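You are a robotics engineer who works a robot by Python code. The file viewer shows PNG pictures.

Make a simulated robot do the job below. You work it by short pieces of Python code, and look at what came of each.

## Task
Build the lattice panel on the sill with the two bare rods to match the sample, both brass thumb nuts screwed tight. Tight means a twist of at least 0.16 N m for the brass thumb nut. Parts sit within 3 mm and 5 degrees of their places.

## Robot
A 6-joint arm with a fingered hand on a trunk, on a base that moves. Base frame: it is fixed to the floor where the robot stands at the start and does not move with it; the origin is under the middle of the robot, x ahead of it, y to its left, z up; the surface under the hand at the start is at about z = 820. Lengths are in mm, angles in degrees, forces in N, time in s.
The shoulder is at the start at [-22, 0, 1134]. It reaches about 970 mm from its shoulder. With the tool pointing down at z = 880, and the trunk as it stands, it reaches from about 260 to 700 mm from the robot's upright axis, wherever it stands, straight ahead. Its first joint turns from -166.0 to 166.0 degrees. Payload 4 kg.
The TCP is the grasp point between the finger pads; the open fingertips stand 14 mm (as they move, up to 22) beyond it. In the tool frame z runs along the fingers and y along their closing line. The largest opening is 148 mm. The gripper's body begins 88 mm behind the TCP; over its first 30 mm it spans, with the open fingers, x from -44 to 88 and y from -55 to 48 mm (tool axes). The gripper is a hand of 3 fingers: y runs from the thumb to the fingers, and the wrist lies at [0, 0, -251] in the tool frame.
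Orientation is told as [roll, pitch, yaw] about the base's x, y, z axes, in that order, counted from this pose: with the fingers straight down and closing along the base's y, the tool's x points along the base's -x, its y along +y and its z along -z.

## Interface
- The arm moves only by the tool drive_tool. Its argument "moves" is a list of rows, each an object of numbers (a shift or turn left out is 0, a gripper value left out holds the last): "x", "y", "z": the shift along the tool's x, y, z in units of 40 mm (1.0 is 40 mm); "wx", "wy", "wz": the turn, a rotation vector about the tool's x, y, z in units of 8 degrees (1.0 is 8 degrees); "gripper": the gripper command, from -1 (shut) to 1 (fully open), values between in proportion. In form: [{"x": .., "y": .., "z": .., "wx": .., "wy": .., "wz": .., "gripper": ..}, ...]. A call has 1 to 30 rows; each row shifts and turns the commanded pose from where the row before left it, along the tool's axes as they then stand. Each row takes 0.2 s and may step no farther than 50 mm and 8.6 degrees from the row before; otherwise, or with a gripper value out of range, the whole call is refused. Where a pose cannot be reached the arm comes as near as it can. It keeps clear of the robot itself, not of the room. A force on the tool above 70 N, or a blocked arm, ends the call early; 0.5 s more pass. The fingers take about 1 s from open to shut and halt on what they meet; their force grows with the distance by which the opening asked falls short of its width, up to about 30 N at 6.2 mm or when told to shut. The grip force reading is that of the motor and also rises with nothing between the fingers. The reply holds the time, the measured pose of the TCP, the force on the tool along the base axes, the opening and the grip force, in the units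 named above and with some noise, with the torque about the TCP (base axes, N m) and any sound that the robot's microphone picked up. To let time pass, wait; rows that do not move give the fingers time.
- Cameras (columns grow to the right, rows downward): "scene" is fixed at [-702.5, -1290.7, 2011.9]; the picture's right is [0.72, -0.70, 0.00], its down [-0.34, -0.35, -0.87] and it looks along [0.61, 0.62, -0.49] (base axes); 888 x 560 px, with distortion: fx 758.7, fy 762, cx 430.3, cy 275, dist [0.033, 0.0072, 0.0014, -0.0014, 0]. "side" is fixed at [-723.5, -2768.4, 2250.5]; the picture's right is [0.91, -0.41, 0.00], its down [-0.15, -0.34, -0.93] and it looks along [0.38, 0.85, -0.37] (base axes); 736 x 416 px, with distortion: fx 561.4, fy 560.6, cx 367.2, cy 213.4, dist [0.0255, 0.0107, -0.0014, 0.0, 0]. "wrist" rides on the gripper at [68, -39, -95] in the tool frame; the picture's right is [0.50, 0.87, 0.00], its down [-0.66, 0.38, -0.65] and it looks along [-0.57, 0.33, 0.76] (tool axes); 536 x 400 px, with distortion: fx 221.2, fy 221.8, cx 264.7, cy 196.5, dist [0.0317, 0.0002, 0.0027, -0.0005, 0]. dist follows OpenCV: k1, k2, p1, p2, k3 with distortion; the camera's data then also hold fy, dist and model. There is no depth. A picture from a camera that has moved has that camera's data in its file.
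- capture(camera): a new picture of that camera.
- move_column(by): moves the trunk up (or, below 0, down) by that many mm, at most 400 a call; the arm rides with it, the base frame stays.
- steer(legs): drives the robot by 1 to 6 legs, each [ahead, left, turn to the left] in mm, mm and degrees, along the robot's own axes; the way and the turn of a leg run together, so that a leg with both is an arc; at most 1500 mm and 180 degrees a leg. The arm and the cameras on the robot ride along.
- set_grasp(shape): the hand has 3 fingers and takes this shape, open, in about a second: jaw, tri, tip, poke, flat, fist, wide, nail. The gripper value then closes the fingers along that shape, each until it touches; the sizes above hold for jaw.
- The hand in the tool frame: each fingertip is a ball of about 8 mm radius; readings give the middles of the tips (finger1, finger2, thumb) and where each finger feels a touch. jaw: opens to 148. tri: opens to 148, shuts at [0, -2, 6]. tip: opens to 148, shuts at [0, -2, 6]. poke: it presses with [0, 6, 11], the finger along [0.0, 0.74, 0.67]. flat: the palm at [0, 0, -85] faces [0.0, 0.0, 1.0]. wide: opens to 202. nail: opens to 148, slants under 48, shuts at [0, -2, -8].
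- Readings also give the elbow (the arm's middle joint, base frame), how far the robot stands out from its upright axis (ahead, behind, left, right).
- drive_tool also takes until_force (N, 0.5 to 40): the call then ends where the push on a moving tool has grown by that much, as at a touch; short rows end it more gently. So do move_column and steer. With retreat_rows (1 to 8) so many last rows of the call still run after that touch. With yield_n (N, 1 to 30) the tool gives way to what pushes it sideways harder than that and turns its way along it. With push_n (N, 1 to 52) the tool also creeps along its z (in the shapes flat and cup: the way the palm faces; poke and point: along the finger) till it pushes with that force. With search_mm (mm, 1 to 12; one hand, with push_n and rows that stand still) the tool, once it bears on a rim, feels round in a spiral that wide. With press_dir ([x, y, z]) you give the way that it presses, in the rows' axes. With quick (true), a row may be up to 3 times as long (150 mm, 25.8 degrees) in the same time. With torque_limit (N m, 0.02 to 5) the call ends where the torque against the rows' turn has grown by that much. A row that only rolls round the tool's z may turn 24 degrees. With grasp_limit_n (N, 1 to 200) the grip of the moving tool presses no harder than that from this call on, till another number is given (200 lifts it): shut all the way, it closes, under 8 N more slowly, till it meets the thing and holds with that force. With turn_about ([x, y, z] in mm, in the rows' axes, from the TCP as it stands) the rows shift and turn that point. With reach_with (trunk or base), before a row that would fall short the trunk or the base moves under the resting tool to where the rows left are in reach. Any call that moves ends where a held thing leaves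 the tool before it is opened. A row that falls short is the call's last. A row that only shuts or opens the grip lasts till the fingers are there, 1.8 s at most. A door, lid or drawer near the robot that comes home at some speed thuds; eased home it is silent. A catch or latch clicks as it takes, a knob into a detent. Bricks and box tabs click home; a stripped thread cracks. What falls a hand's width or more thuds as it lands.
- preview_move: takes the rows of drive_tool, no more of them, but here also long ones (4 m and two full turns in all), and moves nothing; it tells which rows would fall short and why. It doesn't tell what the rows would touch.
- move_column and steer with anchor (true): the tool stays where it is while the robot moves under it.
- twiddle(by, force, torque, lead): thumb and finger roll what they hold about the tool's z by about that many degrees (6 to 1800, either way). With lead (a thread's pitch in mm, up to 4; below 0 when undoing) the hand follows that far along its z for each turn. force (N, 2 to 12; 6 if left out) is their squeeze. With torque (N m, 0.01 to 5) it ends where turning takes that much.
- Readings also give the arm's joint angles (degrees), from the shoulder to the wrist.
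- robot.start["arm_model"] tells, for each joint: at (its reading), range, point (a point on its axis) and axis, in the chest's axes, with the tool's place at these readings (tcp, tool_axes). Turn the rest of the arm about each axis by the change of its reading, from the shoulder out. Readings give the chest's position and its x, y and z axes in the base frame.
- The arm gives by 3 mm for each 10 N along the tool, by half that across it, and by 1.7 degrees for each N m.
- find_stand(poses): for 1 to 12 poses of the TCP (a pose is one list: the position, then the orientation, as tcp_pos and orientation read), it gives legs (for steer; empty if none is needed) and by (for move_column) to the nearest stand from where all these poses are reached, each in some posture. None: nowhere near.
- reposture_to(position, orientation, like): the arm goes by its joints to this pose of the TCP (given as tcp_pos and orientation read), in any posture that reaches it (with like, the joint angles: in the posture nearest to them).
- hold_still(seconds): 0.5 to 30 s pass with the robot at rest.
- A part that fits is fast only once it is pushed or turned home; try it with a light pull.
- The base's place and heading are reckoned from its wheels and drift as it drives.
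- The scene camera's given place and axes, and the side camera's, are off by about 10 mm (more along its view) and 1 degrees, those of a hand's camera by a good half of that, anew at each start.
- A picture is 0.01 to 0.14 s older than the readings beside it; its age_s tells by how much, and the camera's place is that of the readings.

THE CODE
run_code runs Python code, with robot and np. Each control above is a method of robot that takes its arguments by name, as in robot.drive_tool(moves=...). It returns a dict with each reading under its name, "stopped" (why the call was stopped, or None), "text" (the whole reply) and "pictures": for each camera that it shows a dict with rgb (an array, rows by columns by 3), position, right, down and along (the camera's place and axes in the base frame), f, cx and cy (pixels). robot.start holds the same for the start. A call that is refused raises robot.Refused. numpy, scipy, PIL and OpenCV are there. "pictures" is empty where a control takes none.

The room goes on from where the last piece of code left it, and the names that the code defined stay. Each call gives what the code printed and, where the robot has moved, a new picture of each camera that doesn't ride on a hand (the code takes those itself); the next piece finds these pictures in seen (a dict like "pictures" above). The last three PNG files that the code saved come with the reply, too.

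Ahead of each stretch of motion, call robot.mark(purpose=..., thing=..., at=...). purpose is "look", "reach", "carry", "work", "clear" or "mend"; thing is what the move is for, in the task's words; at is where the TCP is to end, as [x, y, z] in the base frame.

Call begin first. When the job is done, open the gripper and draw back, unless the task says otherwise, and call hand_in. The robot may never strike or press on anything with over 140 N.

Request:
begin()

```text
The code runs in /workdir/runs/start0.
t: 0.0
tcp_pos: [400.1, -76.6, 1206.3]
orientation: [0.1, -0.1, 0.0]
wrist_force: [-0.2, -0.1, 0.2]
torque: [-0.01, 0.02, 0.0]
finger_gap: 148.1
finger_force: 0.1
shape: jaw
fingertips: [[70.9, 41.1, 5.5], [-70.6, 41.4, 6.1], [-0.5, -81.9, 6.9]]
joint angles: [11.4, 0.2, 0.0, 96.4, 1.4, 76.4, -101.7]
elbow: [64.2, -8.4, 1498.9]
trunk travel left (down, up): [-282.0, 34.0]
robot x, y, heading: [-3.0, -0.6, 0.1]
stands out: [483.0, 272.0, 340.0, 260.0]
chest position: [-50.9, -0.2, 1136.7]
chest axes: [[0.9923, 0.0, -0.1236], [0.0, 1.0, 0.0], [0.1236, 0.0, 0.9923]]
at 0 s; pictures: scene, side
```

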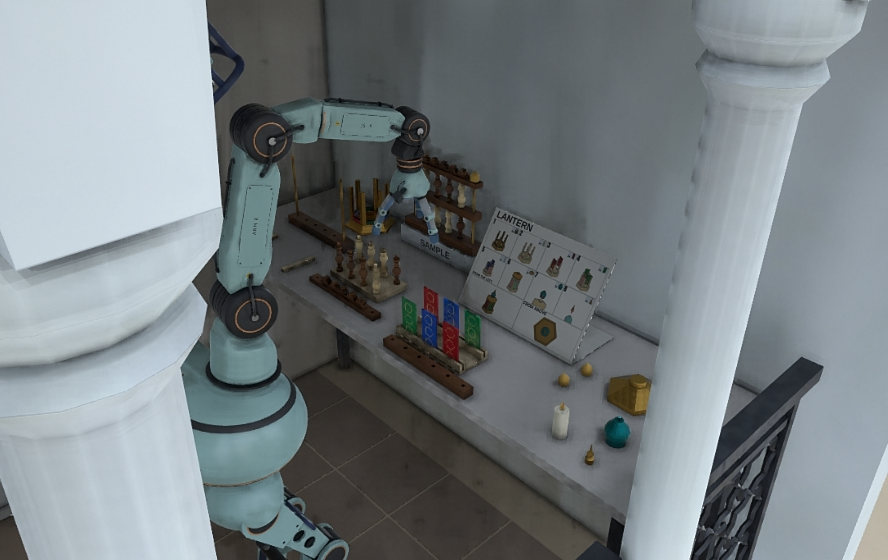

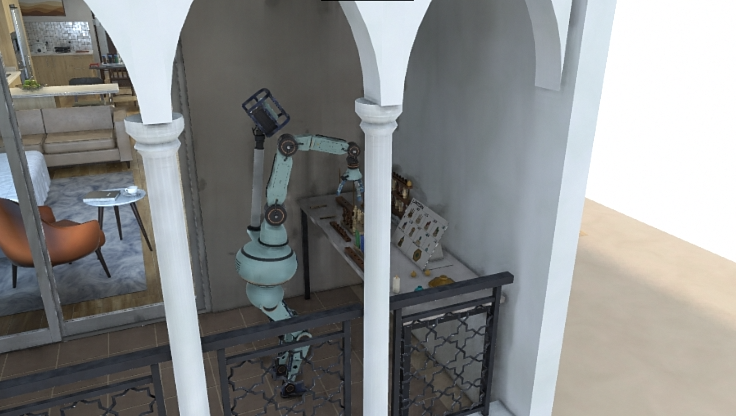

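```python
from PIL import Image
import cv2, json
print(robot.start.keys())
print(robot.start['arm_model'])
def save(a,name,box=None,s=1):
    im=Image.fromarray(a)
    if box: im=im.crop(box)
    if s!=1: im=im.resize((int(im.width*s),int(im.height*s)),Image.LANCZOS)
    im.save(name)
sc=robot.start['pictures']['scene']
print({k:v for k,v in sc.items() if k!='rgb'})
save(sc['rgb'],'a.png',(260,130,520,410),4)
w=robot.capture(camera='wrist')
print(w.keys())
w0=w['pictures']['wrist']
print({k:v for k,v in w0.items() if k!='rgb'})
save(w0['rgb'],'b.png',None,2.5)
```

```text
dict_keys(['stopped', 'text', 't', 'tcp_pos', 'orientation', 'wrist_force', 'torque', 'finger_gap', 'finger_force', 'shape', 'fingertips', 'joint angles', 'elbow', 'trunk travel left (down, up)', 'robot x, y, heading', 'stands out', 'chest position', 'chest axes', 'pictures', 'arm_model'])
{'at': [11.4, 0.22, 0.0, 96.45, 1.44, 76.35, -101.65], 'range': [[-164.0, 164.0], [-84.0, 118.0], [0.0, 0.0], [2.0, 147.0], [-164.0, 164.0], [-115.0, 115.0], [-172.0, 172.0]], 'point': [[30.0, 0.0, -167.5], [30.0, 0.0, 0.0], [30.4, -0.1, 112.3], [68.7, -7.8, 374.3], [180.7, -30.4, 399.2], [409.5, -76.5, 371.9], [418.2, -76.5, 302.4]], 'axis': [[0.0, 0.0, -1.0], [0.1976, 0.9803, 0.0], [0.0, 0.0, 0.0], [0.1976, 0.9803, 0.0], [0.9737, -0.1963, -0.1161], [0.2004, 0.9794, 0.025], [0.124, 0.0, -0.9923]], 'slides': [False, False, False, False, False, False, False], 'tcp': [440.6, -76.5, 123.1], 'tool_axes': [[-0.9923, -0.0001, -0.124], [-0.0001, 1.0, 0.0], [0.124, 0.0, -0.9923]]}
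{'position': array([ -702.5, -1290.7,  2011.9]), 'right': array([ 0.7176, -0.6964,  0.    ]), 'down': array([-0.3438, -0.3542, -0.8697]), 'along': array([ 0.6057,  0.6241, -0.4936]), 'f': 758.7, 'cx': 430.3, 'cy': 275.0, 'fy': 762.0, 'dist': array([ 0.033 ,  0.0072,  0.0014, -0.0014,  0.    ]), 'model': 'radial', 'age_s': 0.046}
dict_keys(['stopped', 'text', 'taken', 'pictures'])
{'position': array([ 333.7, -116.3, 1300.8]), 'right': array([-0.5002,  0.8659,  0.0009]), 'down': array([0.6553, 0.3778, 0.6541]), 'along': array([ 0.5661,  0.3277, -0.7564]), 'f': 221.2, 'cx': 264.7, 'cy': 196.5, 'fy': 221.8, 'dist': array([ 0.0317,  0.0002,  0.0027, -0.0005,  0.    ]), 'model': 'radial', 'age_s': 0.036}
at 0 s; pictures: a.png, b.png
```

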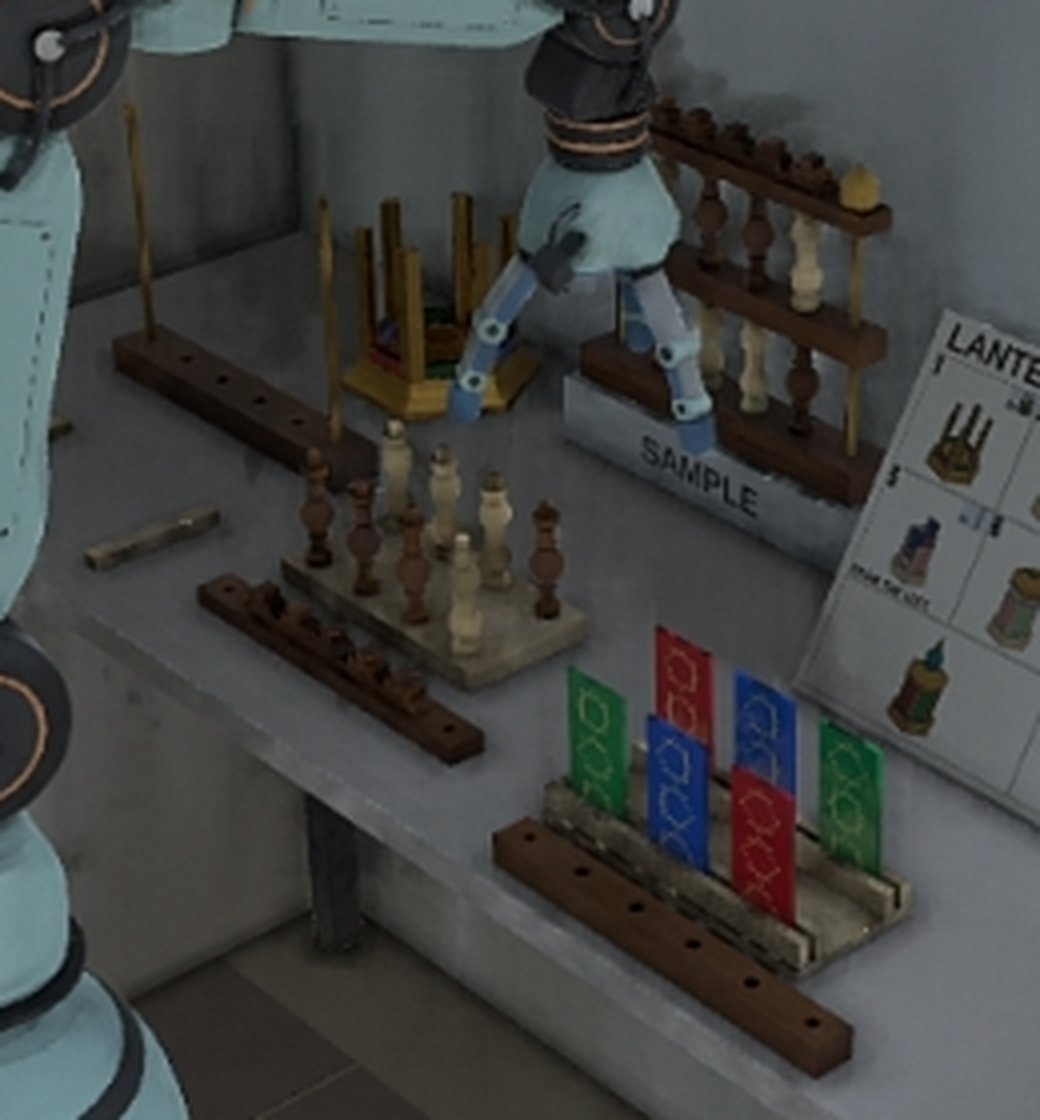

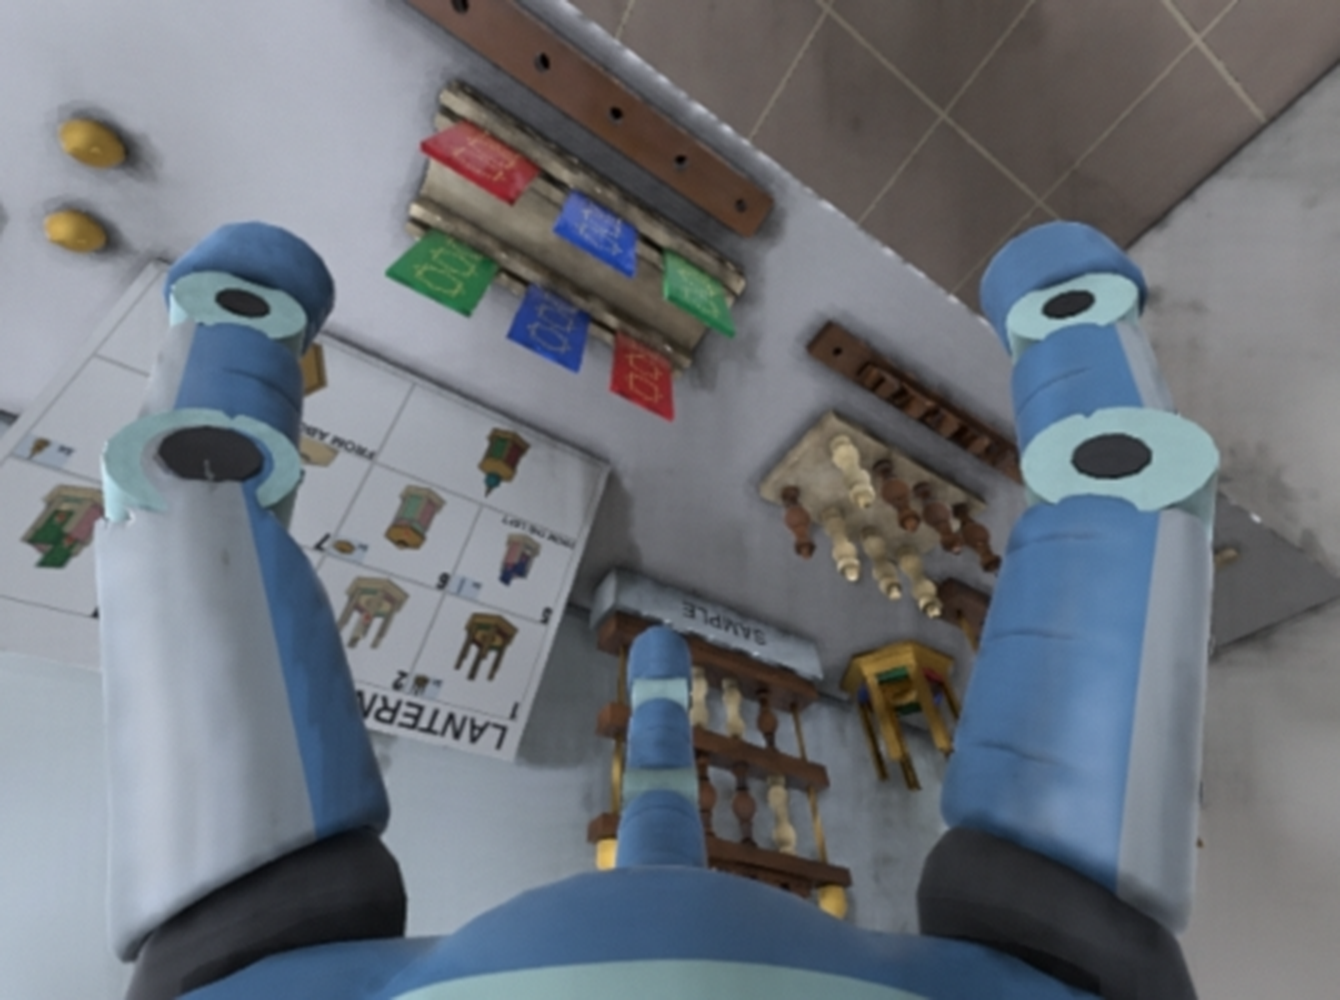

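```python
from scipy.spatial.transform import Rotation as Rot
from scipy.optimize import least_squares
np.set_printoptions(precision=2,suppress=True,linewidth=160)
def cap(c,n=4):
    ps=[robot.capture(camera=c)['pictures'][c] for i in range(n)]
    p=dict(ps[-1]); p['rgb']=np.mean([q['rgb'].astype(float) for q in ps],0).round().astype(np.uint8)
    for k in ['position','right','down','along']:
        p[k]=np.mean([q[k] for q in ps],0)
    return p
def Kd(p): return np.array([[p['f'],0,p['cx']],[0,p['fy'],p['cy']],[0,0,1.]]),np.array(p['dist'],float)
def Rc(p): return np.array([p['right'],p['down'],p['along']],float)
def proj(p,X):
    X=np.atleast_2d(np.array(X,float)); K,d=Kd(p)
    Xc=(X-p['position'])@Rc(p).T
    uv,_=cv2.projectPoints(Xc,np.zeros(3),np.zeros(3),K,d)
    return uv.reshape(-1,2)
def ray(p,uv):
    K,d=Kd(p); n=cv2.undistortPoints(np.array(uv,float).reshape(-1,1,2),K,d).reshape(-1,2)
    r=np.c_[n,np.ones(len(n))]@Rc(p)
    return r/np.linalg.norm(r,axis=1)[:,None]
def onz(p,uv,z):
    r=ray(p,uv); t=(z-p['position'][2])/r[:,2]
    return p['position']+r*t[:,None]
def tri(obs):
    A=np.zeros((3,3));b=np.zeros(3)
    for p,uv in obs:
        r=ray(p,uv)[0];M=np.eye(3)-np.outer(r,r);A+=M;b+=M@p['position']
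    X=np.linalg.solve(A,b)
    return X,[np.round(proj(p,X)[0]-uv,1) for p,uv in obs]
def zoom(p,box,s,name,gam=1.0,grid=10,pts=None):
    a=p['rgb'] if isinstance(p,dict) else p
    x0,y0,x1,y1=box
    c=a[y0:y1,x0:x1]
    c=(255*(c/255.)**gam).astype(np.uint8)
    c=cv2.resize(c,None,fx=s,fy=s,interpolation=cv2.INTER_CUBIC).copy()
    if grid:
        for x in range((x0//grid+1)*grid,x1,grid):
            X=int((x-x0+.5)*s); cv2.line(c,(X,0),(X,8),(255,255,0),1); cv2.putText(c,str(x),(X-12,20),0,0.38,(255,255,0),1)
        for y in range((y0//grid+1)*grid,y1,grid):
            Y=int((y-y0+.5)*s); cv2.line(c,(0,Y),(8,Y),(255,255,0),1); cv2.putText(c,str(y),(10,Y+4),0,0.38,(255,255,0),1)
    if pts is not None:
        for u,v in pts:
            cv2.drawMarker(c,(int(round((u-x0+.5)*s)),int(round((v-y0+.5)*s))),(0,255,0),cv2.MARKER_CROSS,9,1)
    Image.fromarray(c).save(name)
S0=cap('scene',8);W0=cap('wrist',8);D0=cap('side',8)
zoom(S0,(390,140,500,280),8,'a.png',0.65)
zoom(S0,(265,140,420,330),6,'b.png',0.65)
zoom(D0,(290,160,500,320),6,'c.png',0.7)
```

```text
at 0 s; pictures: a.png, b.png, c.png
```

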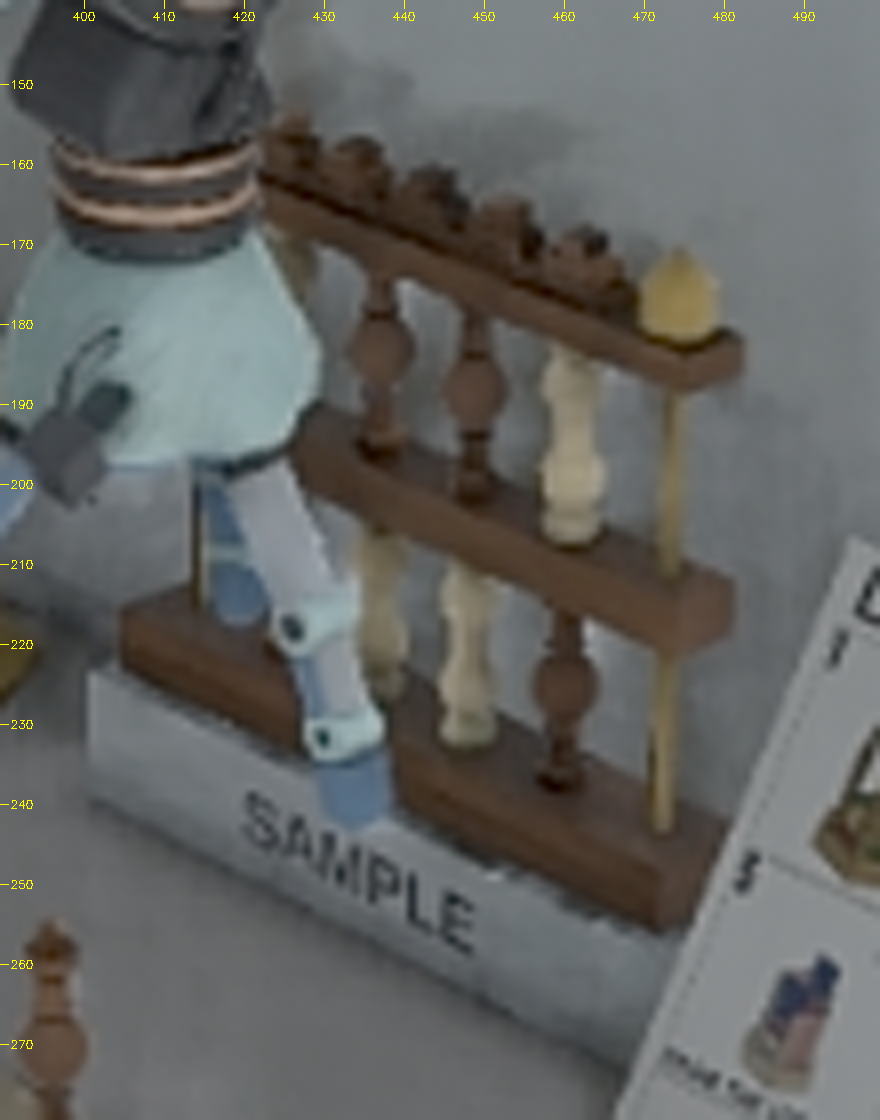

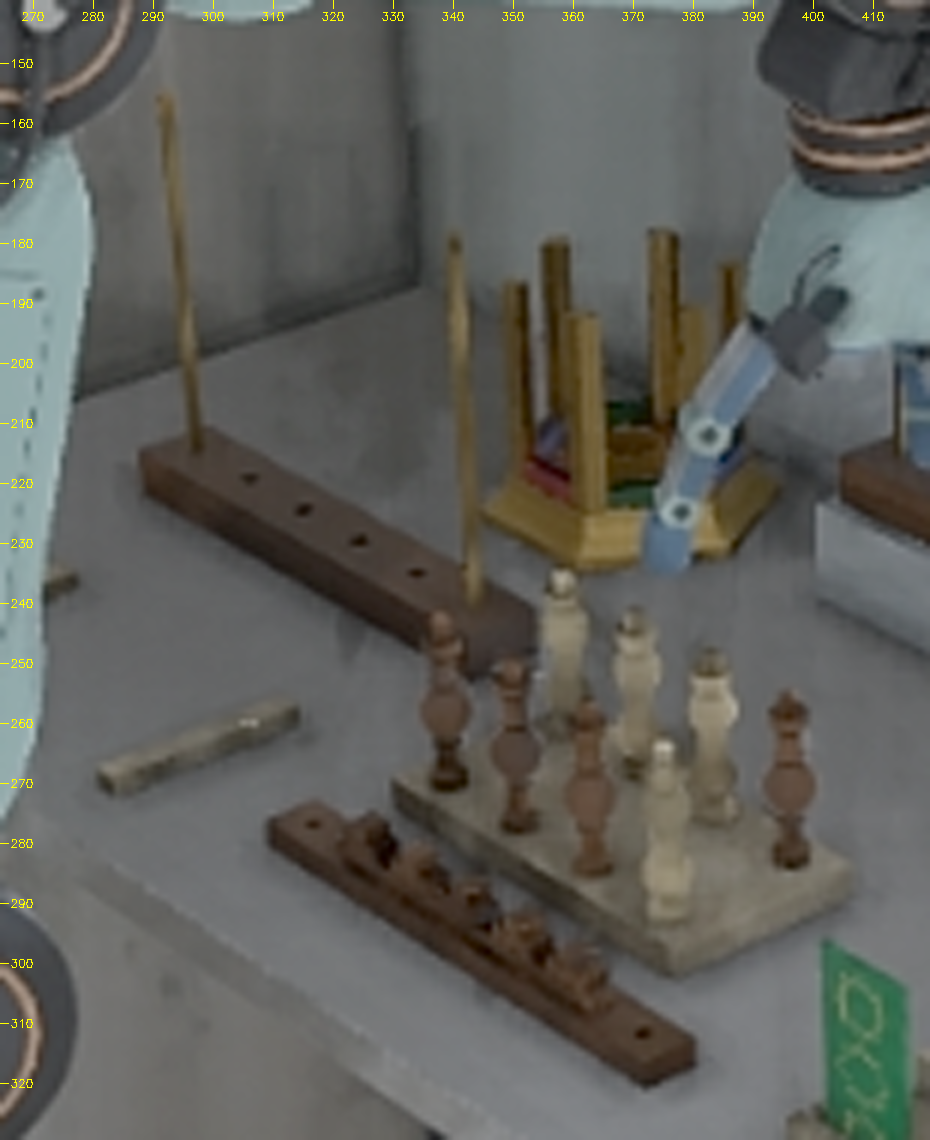

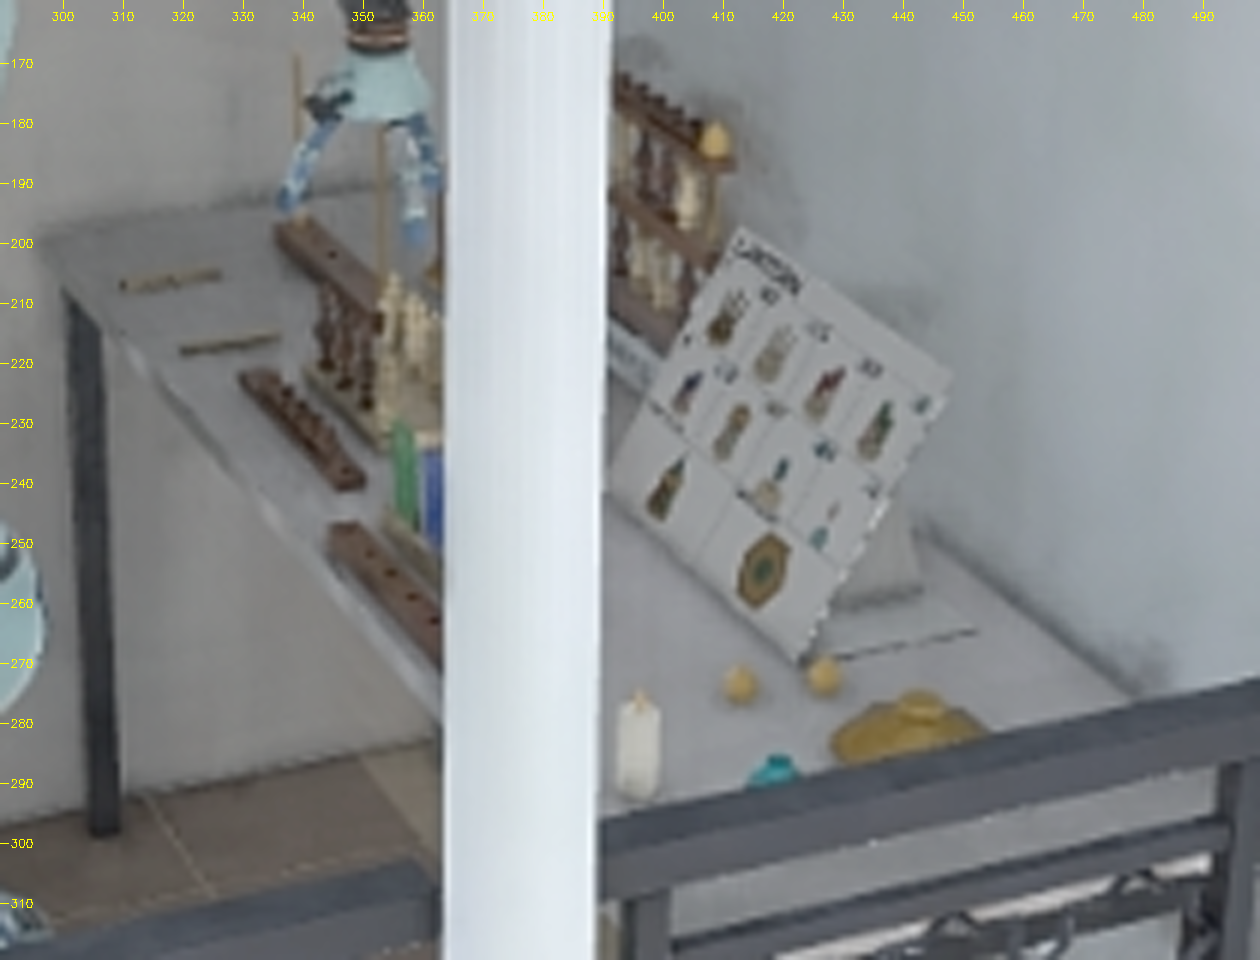

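```python
zoom(W0,(225,215,375,375),7,'a.png',0.7)
zoom(W0,(290,115,420,260),7,'b.png',0.7)
zoom(S0,(370,300,660,480),4,'c.png',0.7,grid=20)
```

```text
at 0 s; pictures: a.png, b.png, c.png
```

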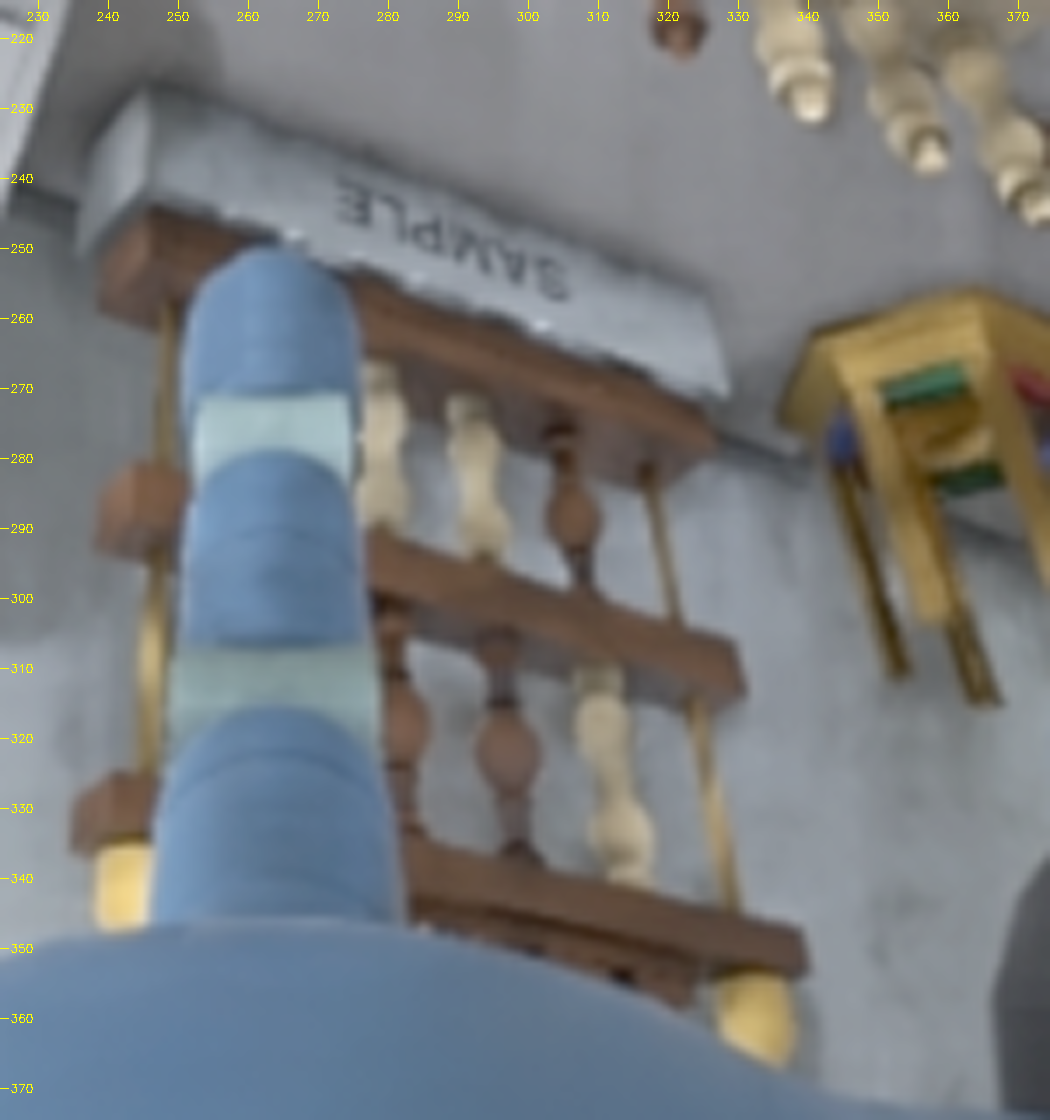

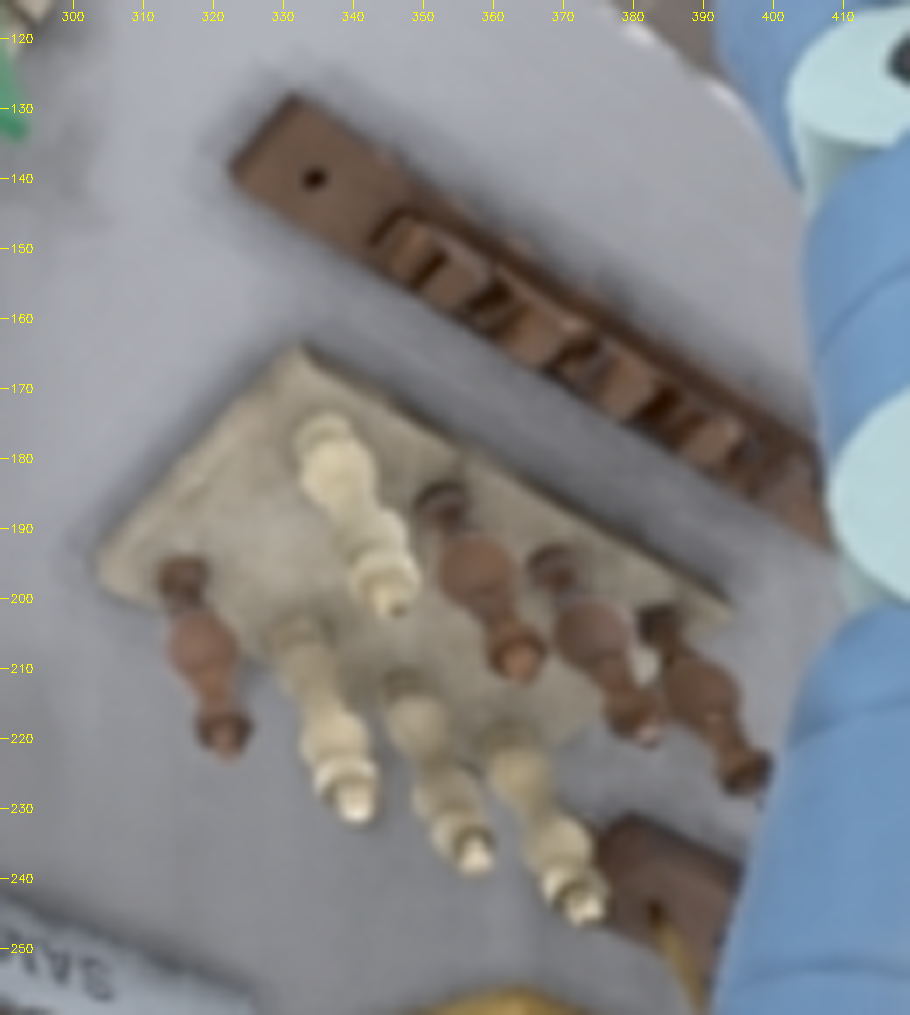

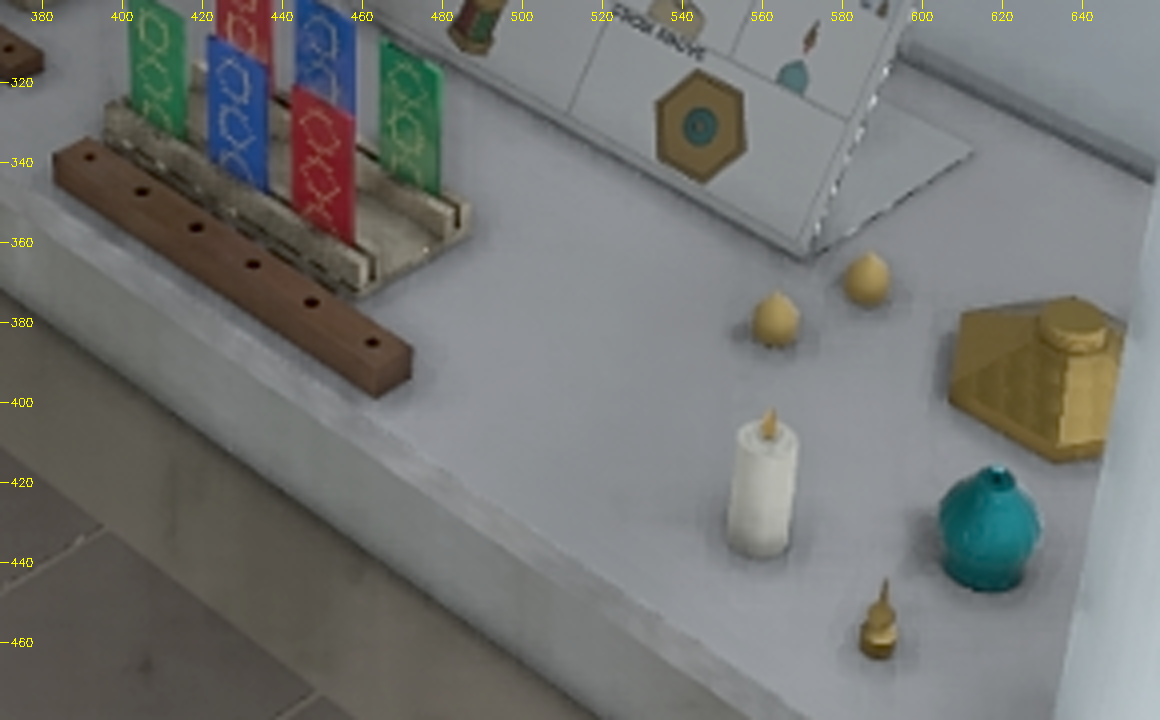

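```python
zoom(W0,(150,0,320,110),7,'a.png',0.8)
zoom(W0,(0,30,80,120),8,'b.png',0.8)
pairs={'toprail_holeR':((371.6,311.6),(334.6,140.0)),
'mid1':((391.8,338.7),(296.0,81.7)),'mid2':((405,347.3),(272.3,63.8)),'mid3':((418.5,356.3),(246.2,45)),'mid4':((432.7,365.5),(217,24.6)),'mid5':((447.3,375),(183.7,1.5)),
'rodR_base':((343.3,240),(383.2,244.5)),
'nut1':((563.3,380),(36.5,57)),'nut2':((586.3,370),(30,92)),
'sp_frontR_top':((375.2,263.5),(346,201)),'sp_backR_top':((396,255.5),(322,221)),
'sp_back3':((383,248.2),(340.4,230)),'sp_back2':((370.5,241.5),(357.5,237)),'sp_back1':((358,235),(373,244.5)),
'sp_f3':((362.5,256.5),(363.6,210)),'sp_f2':((349.5,249.5),(382,219)),'sp_f1':((338,242),(397,226.5))}
for k,(a,b) in pairs.items():
    X,e=tri([(S0,a),(W0,b)]);print(k,X,e)
for uv in [(297,214.5),(306,219.2),(315.2,224.4),(324.5,229.7),(334,235),(343.3,240)]:
    print(onz(S0,uv,842))
```

```text
toprail_holeR [447.01 127.36 860.52] [array([1.2, 0.3]), array([ 1.7, -0.2])]
mid1 [396.06 -13.04 862.27] [array([0.6, 0. ]), array([ 0.8, -0.3])]
mid2 [394.63 -65.16 861.4 ] [array([ 0.1, -0. ]), array([ 0.2, -0.1])]
mid3 [ 394.34 -116.26  858.95] [array([-0.1,  0. ]), array([-0.2,  0.1])]
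mid4 [ 394.81 -167.86  856.58] [array([-0.3,  0.1]), array([-0.4,  0.2])]
mid5 [ 395.05 -220.35  854.99] [array([-0.2,  0.1]), array([-0.3,  0.2])]
rodR_base [635.85 488.1  881.47] [array([1.7, 2.1]), array([2.7, 1.9])]
nut1 [ 602.98 -422.95  837.78] [array([-0.9,  0.8]), array([-1.4,  1.2])]
nut2 [ 678.89 -438.54  837.3 ] [array([-0.9,  1. ]), array([-1.3,  1.3])]
sp_frontR_top [506.58 175.05 973.14] [array([1.3, 0.4]), array([2. , 0.1])]
sp_backR_top [569.92 160.59 982.14] [array([ 0.4, -0. ]), array([ 0.5, -0.1])]
sp_back3 [568.55 212.26 985.86] [array([1.2, 0.3]), array([1.7, 0.1])]
sp_back2 [567.57 264.51 986.45] [array([1.8, 1. ]), array([2.8, 0.9])]
sp_back1 [582.46 339.76 972.  ] [array([2.2, 2.1]), array([3.7, 2.2])]
sp_f3 [507.63 229.06 972.05] [array([2.1, 1.1]), array([3.5, 0.9])]
sp_f2 [511.76 293.28 966.44] [array([2.3, 1.9]), array([4.1, 1.9])]
sp_f1 [513.98 348.53 965.98] [array([2.7, 3.1]), array([5.4, 3.3])]
[[694.74 842.78 842.  ]]
[[694.66 787.93 842.  ]]
[[692.65 730.63 842.  ]]
[[690.47 673.98 842.  ]]
[[688.84 618.35 842.  ]]
[[688.17 566.42 842.  ]]
at 0 s; pictures: a.png, b.png
```

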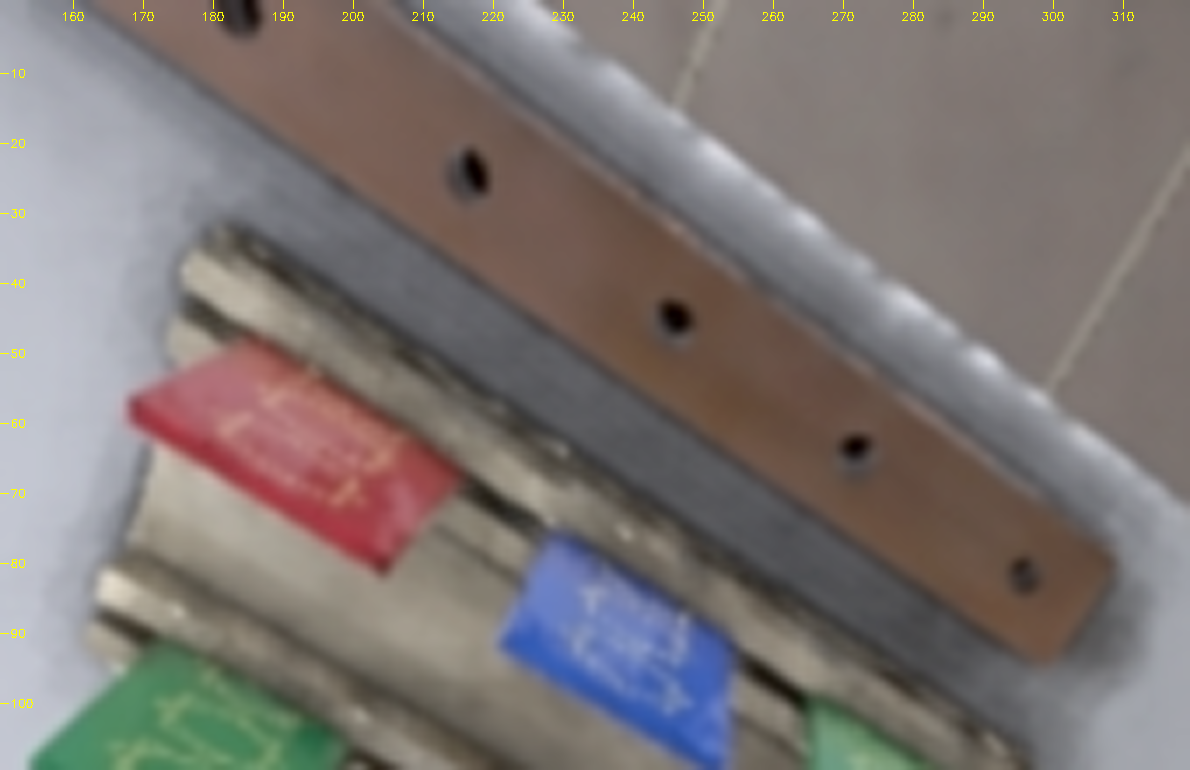

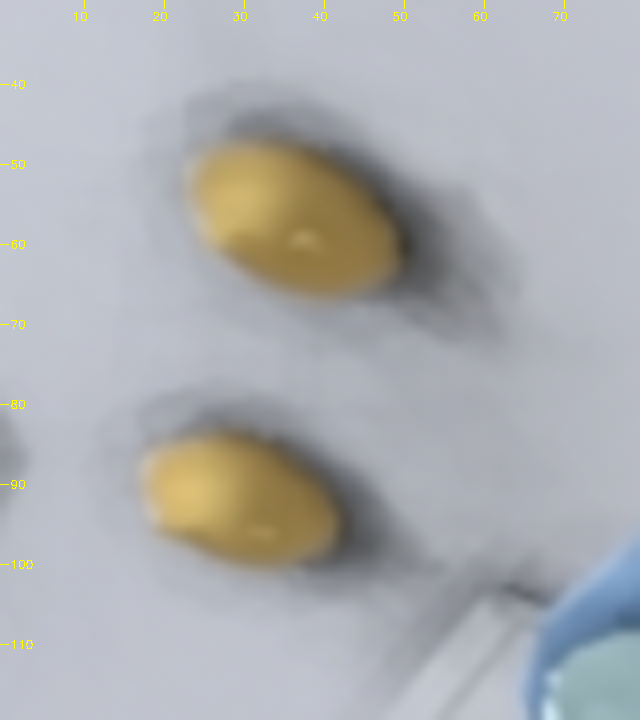

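```python
zoom(D0,(180,60,420,416),3,'a.png',0.7,grid=20)
zoom(S0,(150,220,450,560),3,'b.png',0.55,grid=20)
print('table corners side', onz(D0,[(297,198),(352,190),(364,283),(478,277),(443,246)],825))
print('scene', onz(S0,[(333,187),(277,206),(272,276),(333,325),(560,474),(595,315),(658,345)],825))
print(robot.find_stand(poses=[[660,790,1130,0,0,0],[660,530,950,0,0,0],[660,790,950,0,0,0],[507,170,950,0,0,0],[570,160,1080,0,0,0]]))
```

```text
table corners side [[ 377.65  990.07  825.  ]
 [ 815.85  990.79  825.  ]
 [ 311.64 -392.33  825.  ]
 [ 894.05 -577.88  825.  ]
 [ 926.52 -165.45  825.  ]]
scene [[ 968.07  985.64  825.  ]
 [ 705.19  987.69  825.  ]
 [ 391.32  553.45  825.  ]
 [ 356.59  196.94  825.  ]
 [ 350.51 -609.31  825.  ]
 [ 933.94 -290.11  825.  ]
 [ 931.63 -497.23  825.  ]]
{'stopped': None, 'text': 'legs: [[225.0, 525.0, 0.0]]\nby: 0.0', 'legs': [[225.0, 525.0, 0.0]], 'by': 0.0, 'pictures': {}}
at 0 s; pictures: scene, side, a.png, b.png
```

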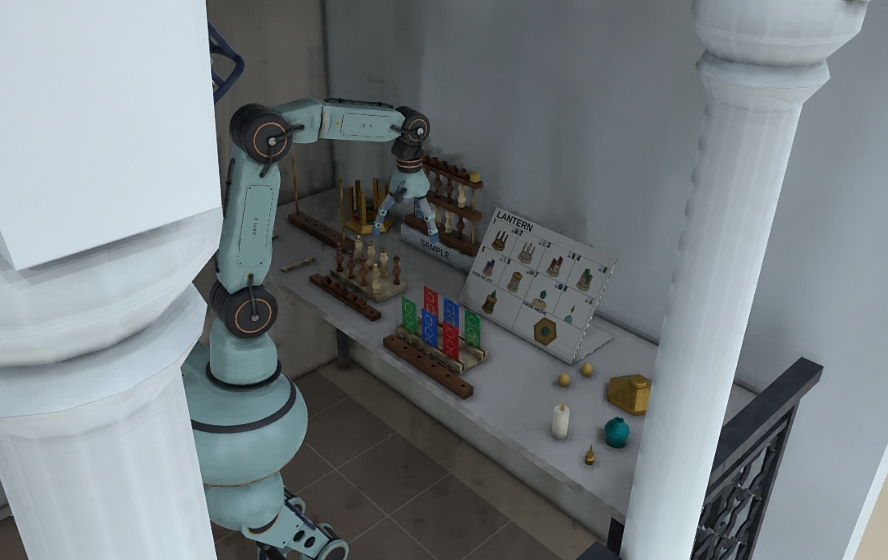

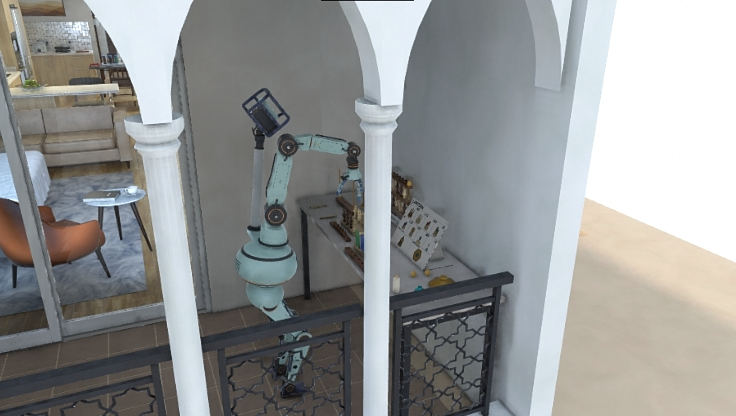

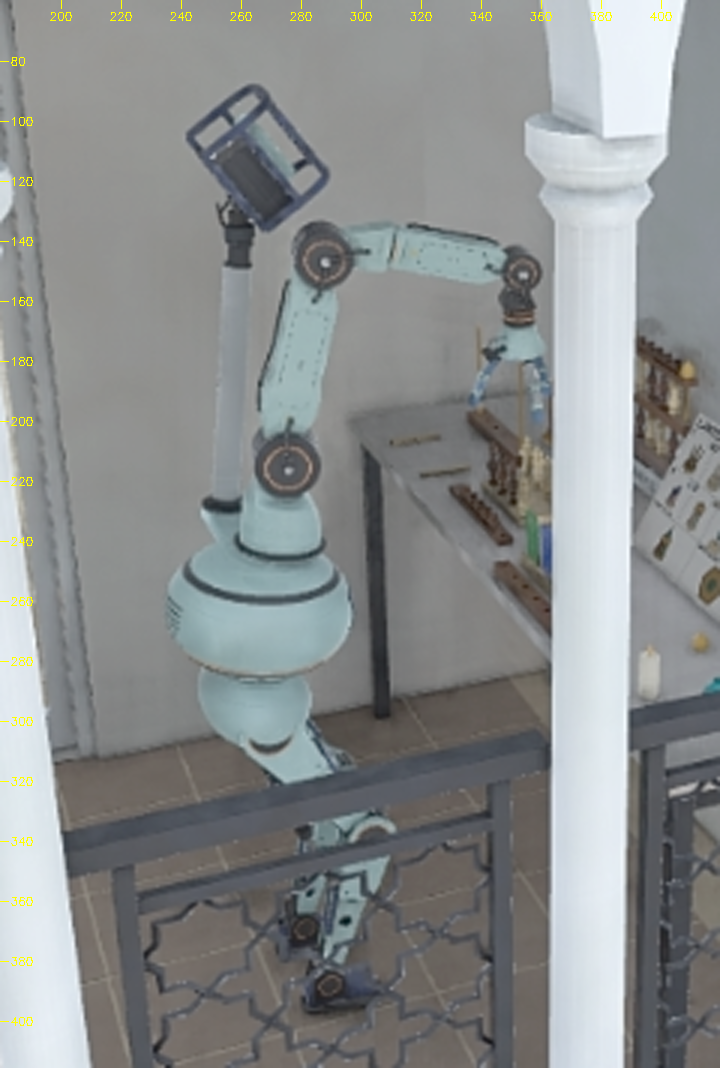

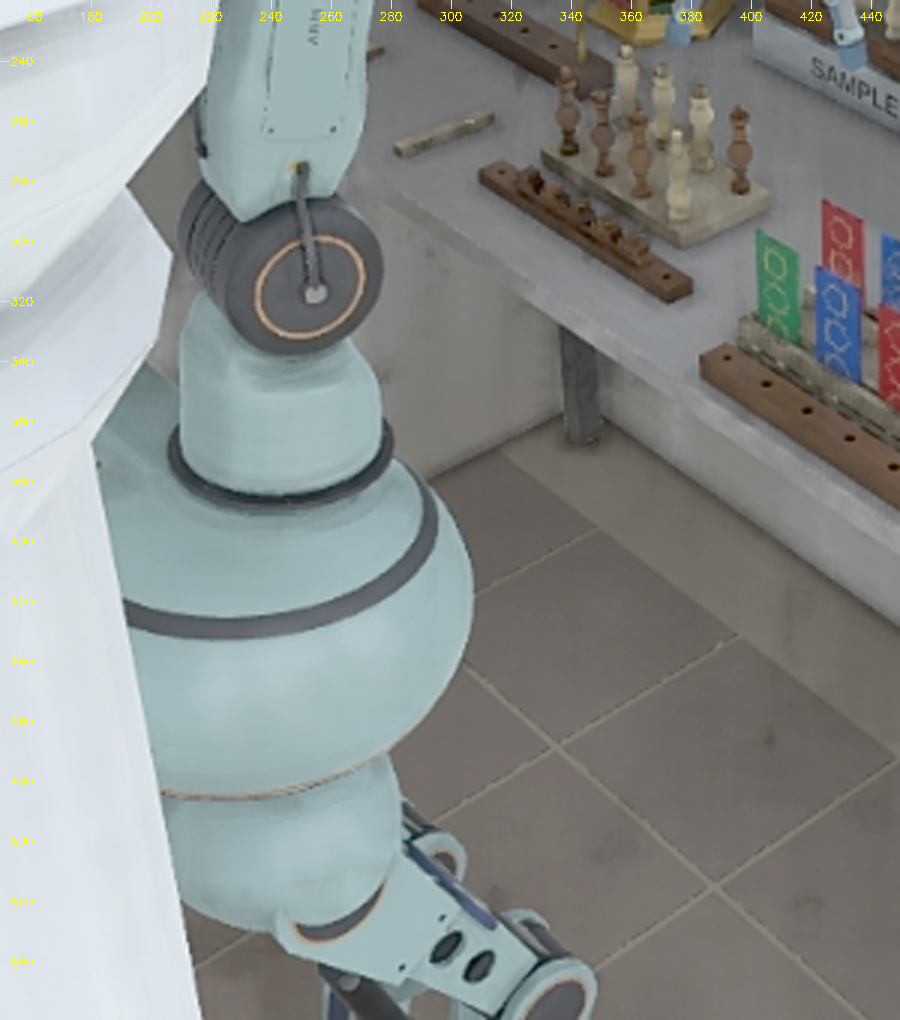

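```python
def ony(p,uv,y):
    r=ray(p,uv); t=(y-p['position'][1])/r[:,1]
    return p['position']+r*t[:,None]
print(ony(D0,[(297,265),(235,263),(276,216),(288,147),(354,151),(312,340)],0))
print(ony(S0,[(307,420),(255,318),(348,550)],-60))
print(proj(S0,[[-22,0,1134],[64,-8,1499],[400,-76.6,1457],[329,-35.5,1200.5],[471,-35.5,1200.5],[400,-158.5,1200]]))
print(onz(W0,[(228,0),(304,60),(381,119),(393,128)],825))
for P in [[[660,790,1140,0,0,-30],[395,-143,860,0,0,0],[660,660,1170,0,0,0]]]:
    print(robot.find_stand(poses=P)['text'])
```

```text
[[  68.14    0.    797.95]
 [-274.75    0.    880.93]
 [ -34.34    0.   1115.03]
 [  53.      0.   1488.57]
 [ 424.52    0.   1425.92]
 [ 137.8     0.    274.73]]
[[  77.24  -60.    801.77]
 [ -24.75  -60.   1138.74]
 [ 169.24  -60.    279.2 ]]
[[241.03 308.58]
 [258.16 138.26]
 [405.98 128.53]
 [374.1  235.58]
 [417.47 217.75]
 [431.45 243.26]]
[[ 361.32 -167.1   825.  ]
 [ 365.69  -13.57  825.  ]
 [ 371.58  197.15  825.  ]
 [ 372.61  236.29  825.  ]]
legs: [[225.0, 450.0, 0.0]]
by: 0.0
at 0 s; pictures: scene, side
```

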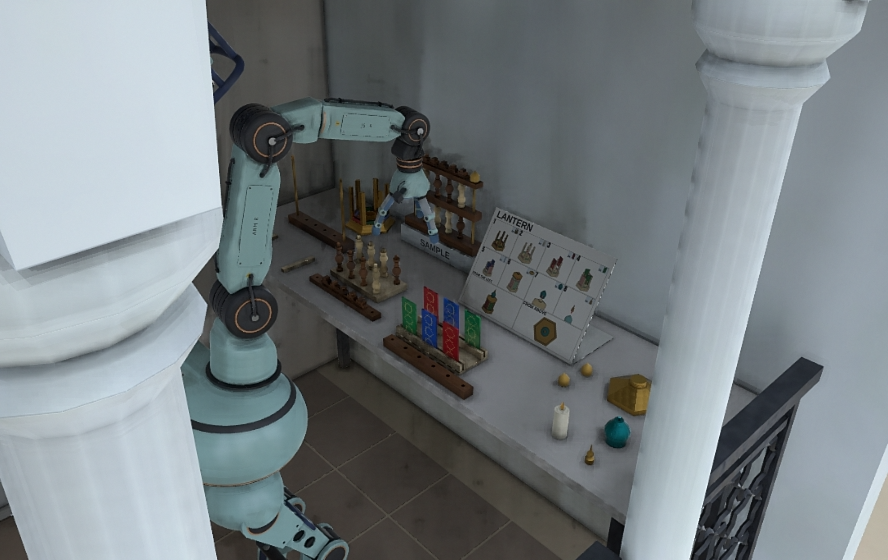

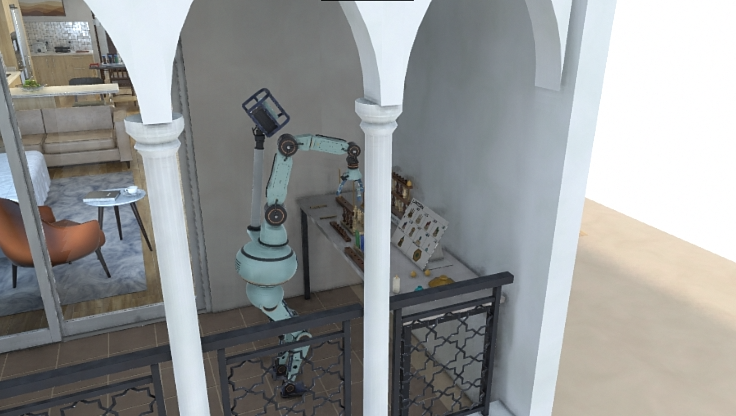

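```python
robot.mark(purpose='reach',thing='first dark spindle',at=[600,373,1206])
r=robot.steer(legs=[[200,450,0]])
print(r['text'])
W1=cap('wrist',8);S1=cap('scene',8)
zoom(W1,(0,0,536,400),2.5,'a.png',0.8,grid=50)
zoom(S1,(265,130,520,330),5,'b.png',0.65,grid=20)
```

```text
t: 4.5
tcp_pos: [596.7, 356.7, 1204.5]
orientation: [0.0, 0.0, -0.3]
wrist_force: [0.3, 0.9, -0.6]
torque: [0.01, -0.02, 0.0]
finger_gap: 148.1
finger_force: 0.1
shape: jaw
fingertips: [[70.9, 41.1, 5.5], [-70.6, 41.4, 6.1], [-0.5, -81.9, 6.9]]
joint angles: [11.4, 0.2, 0.0, 96.4, 1.4, 76.4, -101.6]
elbow: [261.0, 427.7, 1498.7]
trunk travel left (down, up): [-282.0, 34.0]
robot x, y, heading: [196.6, 435.7, -0.3]
stands out: [483.0, 272.0, 339.0, 260.0]
chest position: [144.8, 435.1, 1138.8]
chest axes: [[0.9923, -0.0051, -0.1235], [0.0052, 1.0, 0.0003], [0.1234, -0.0009, 0.9924]]
at 5 s; pictures: scene, side, a.png, b.png
```

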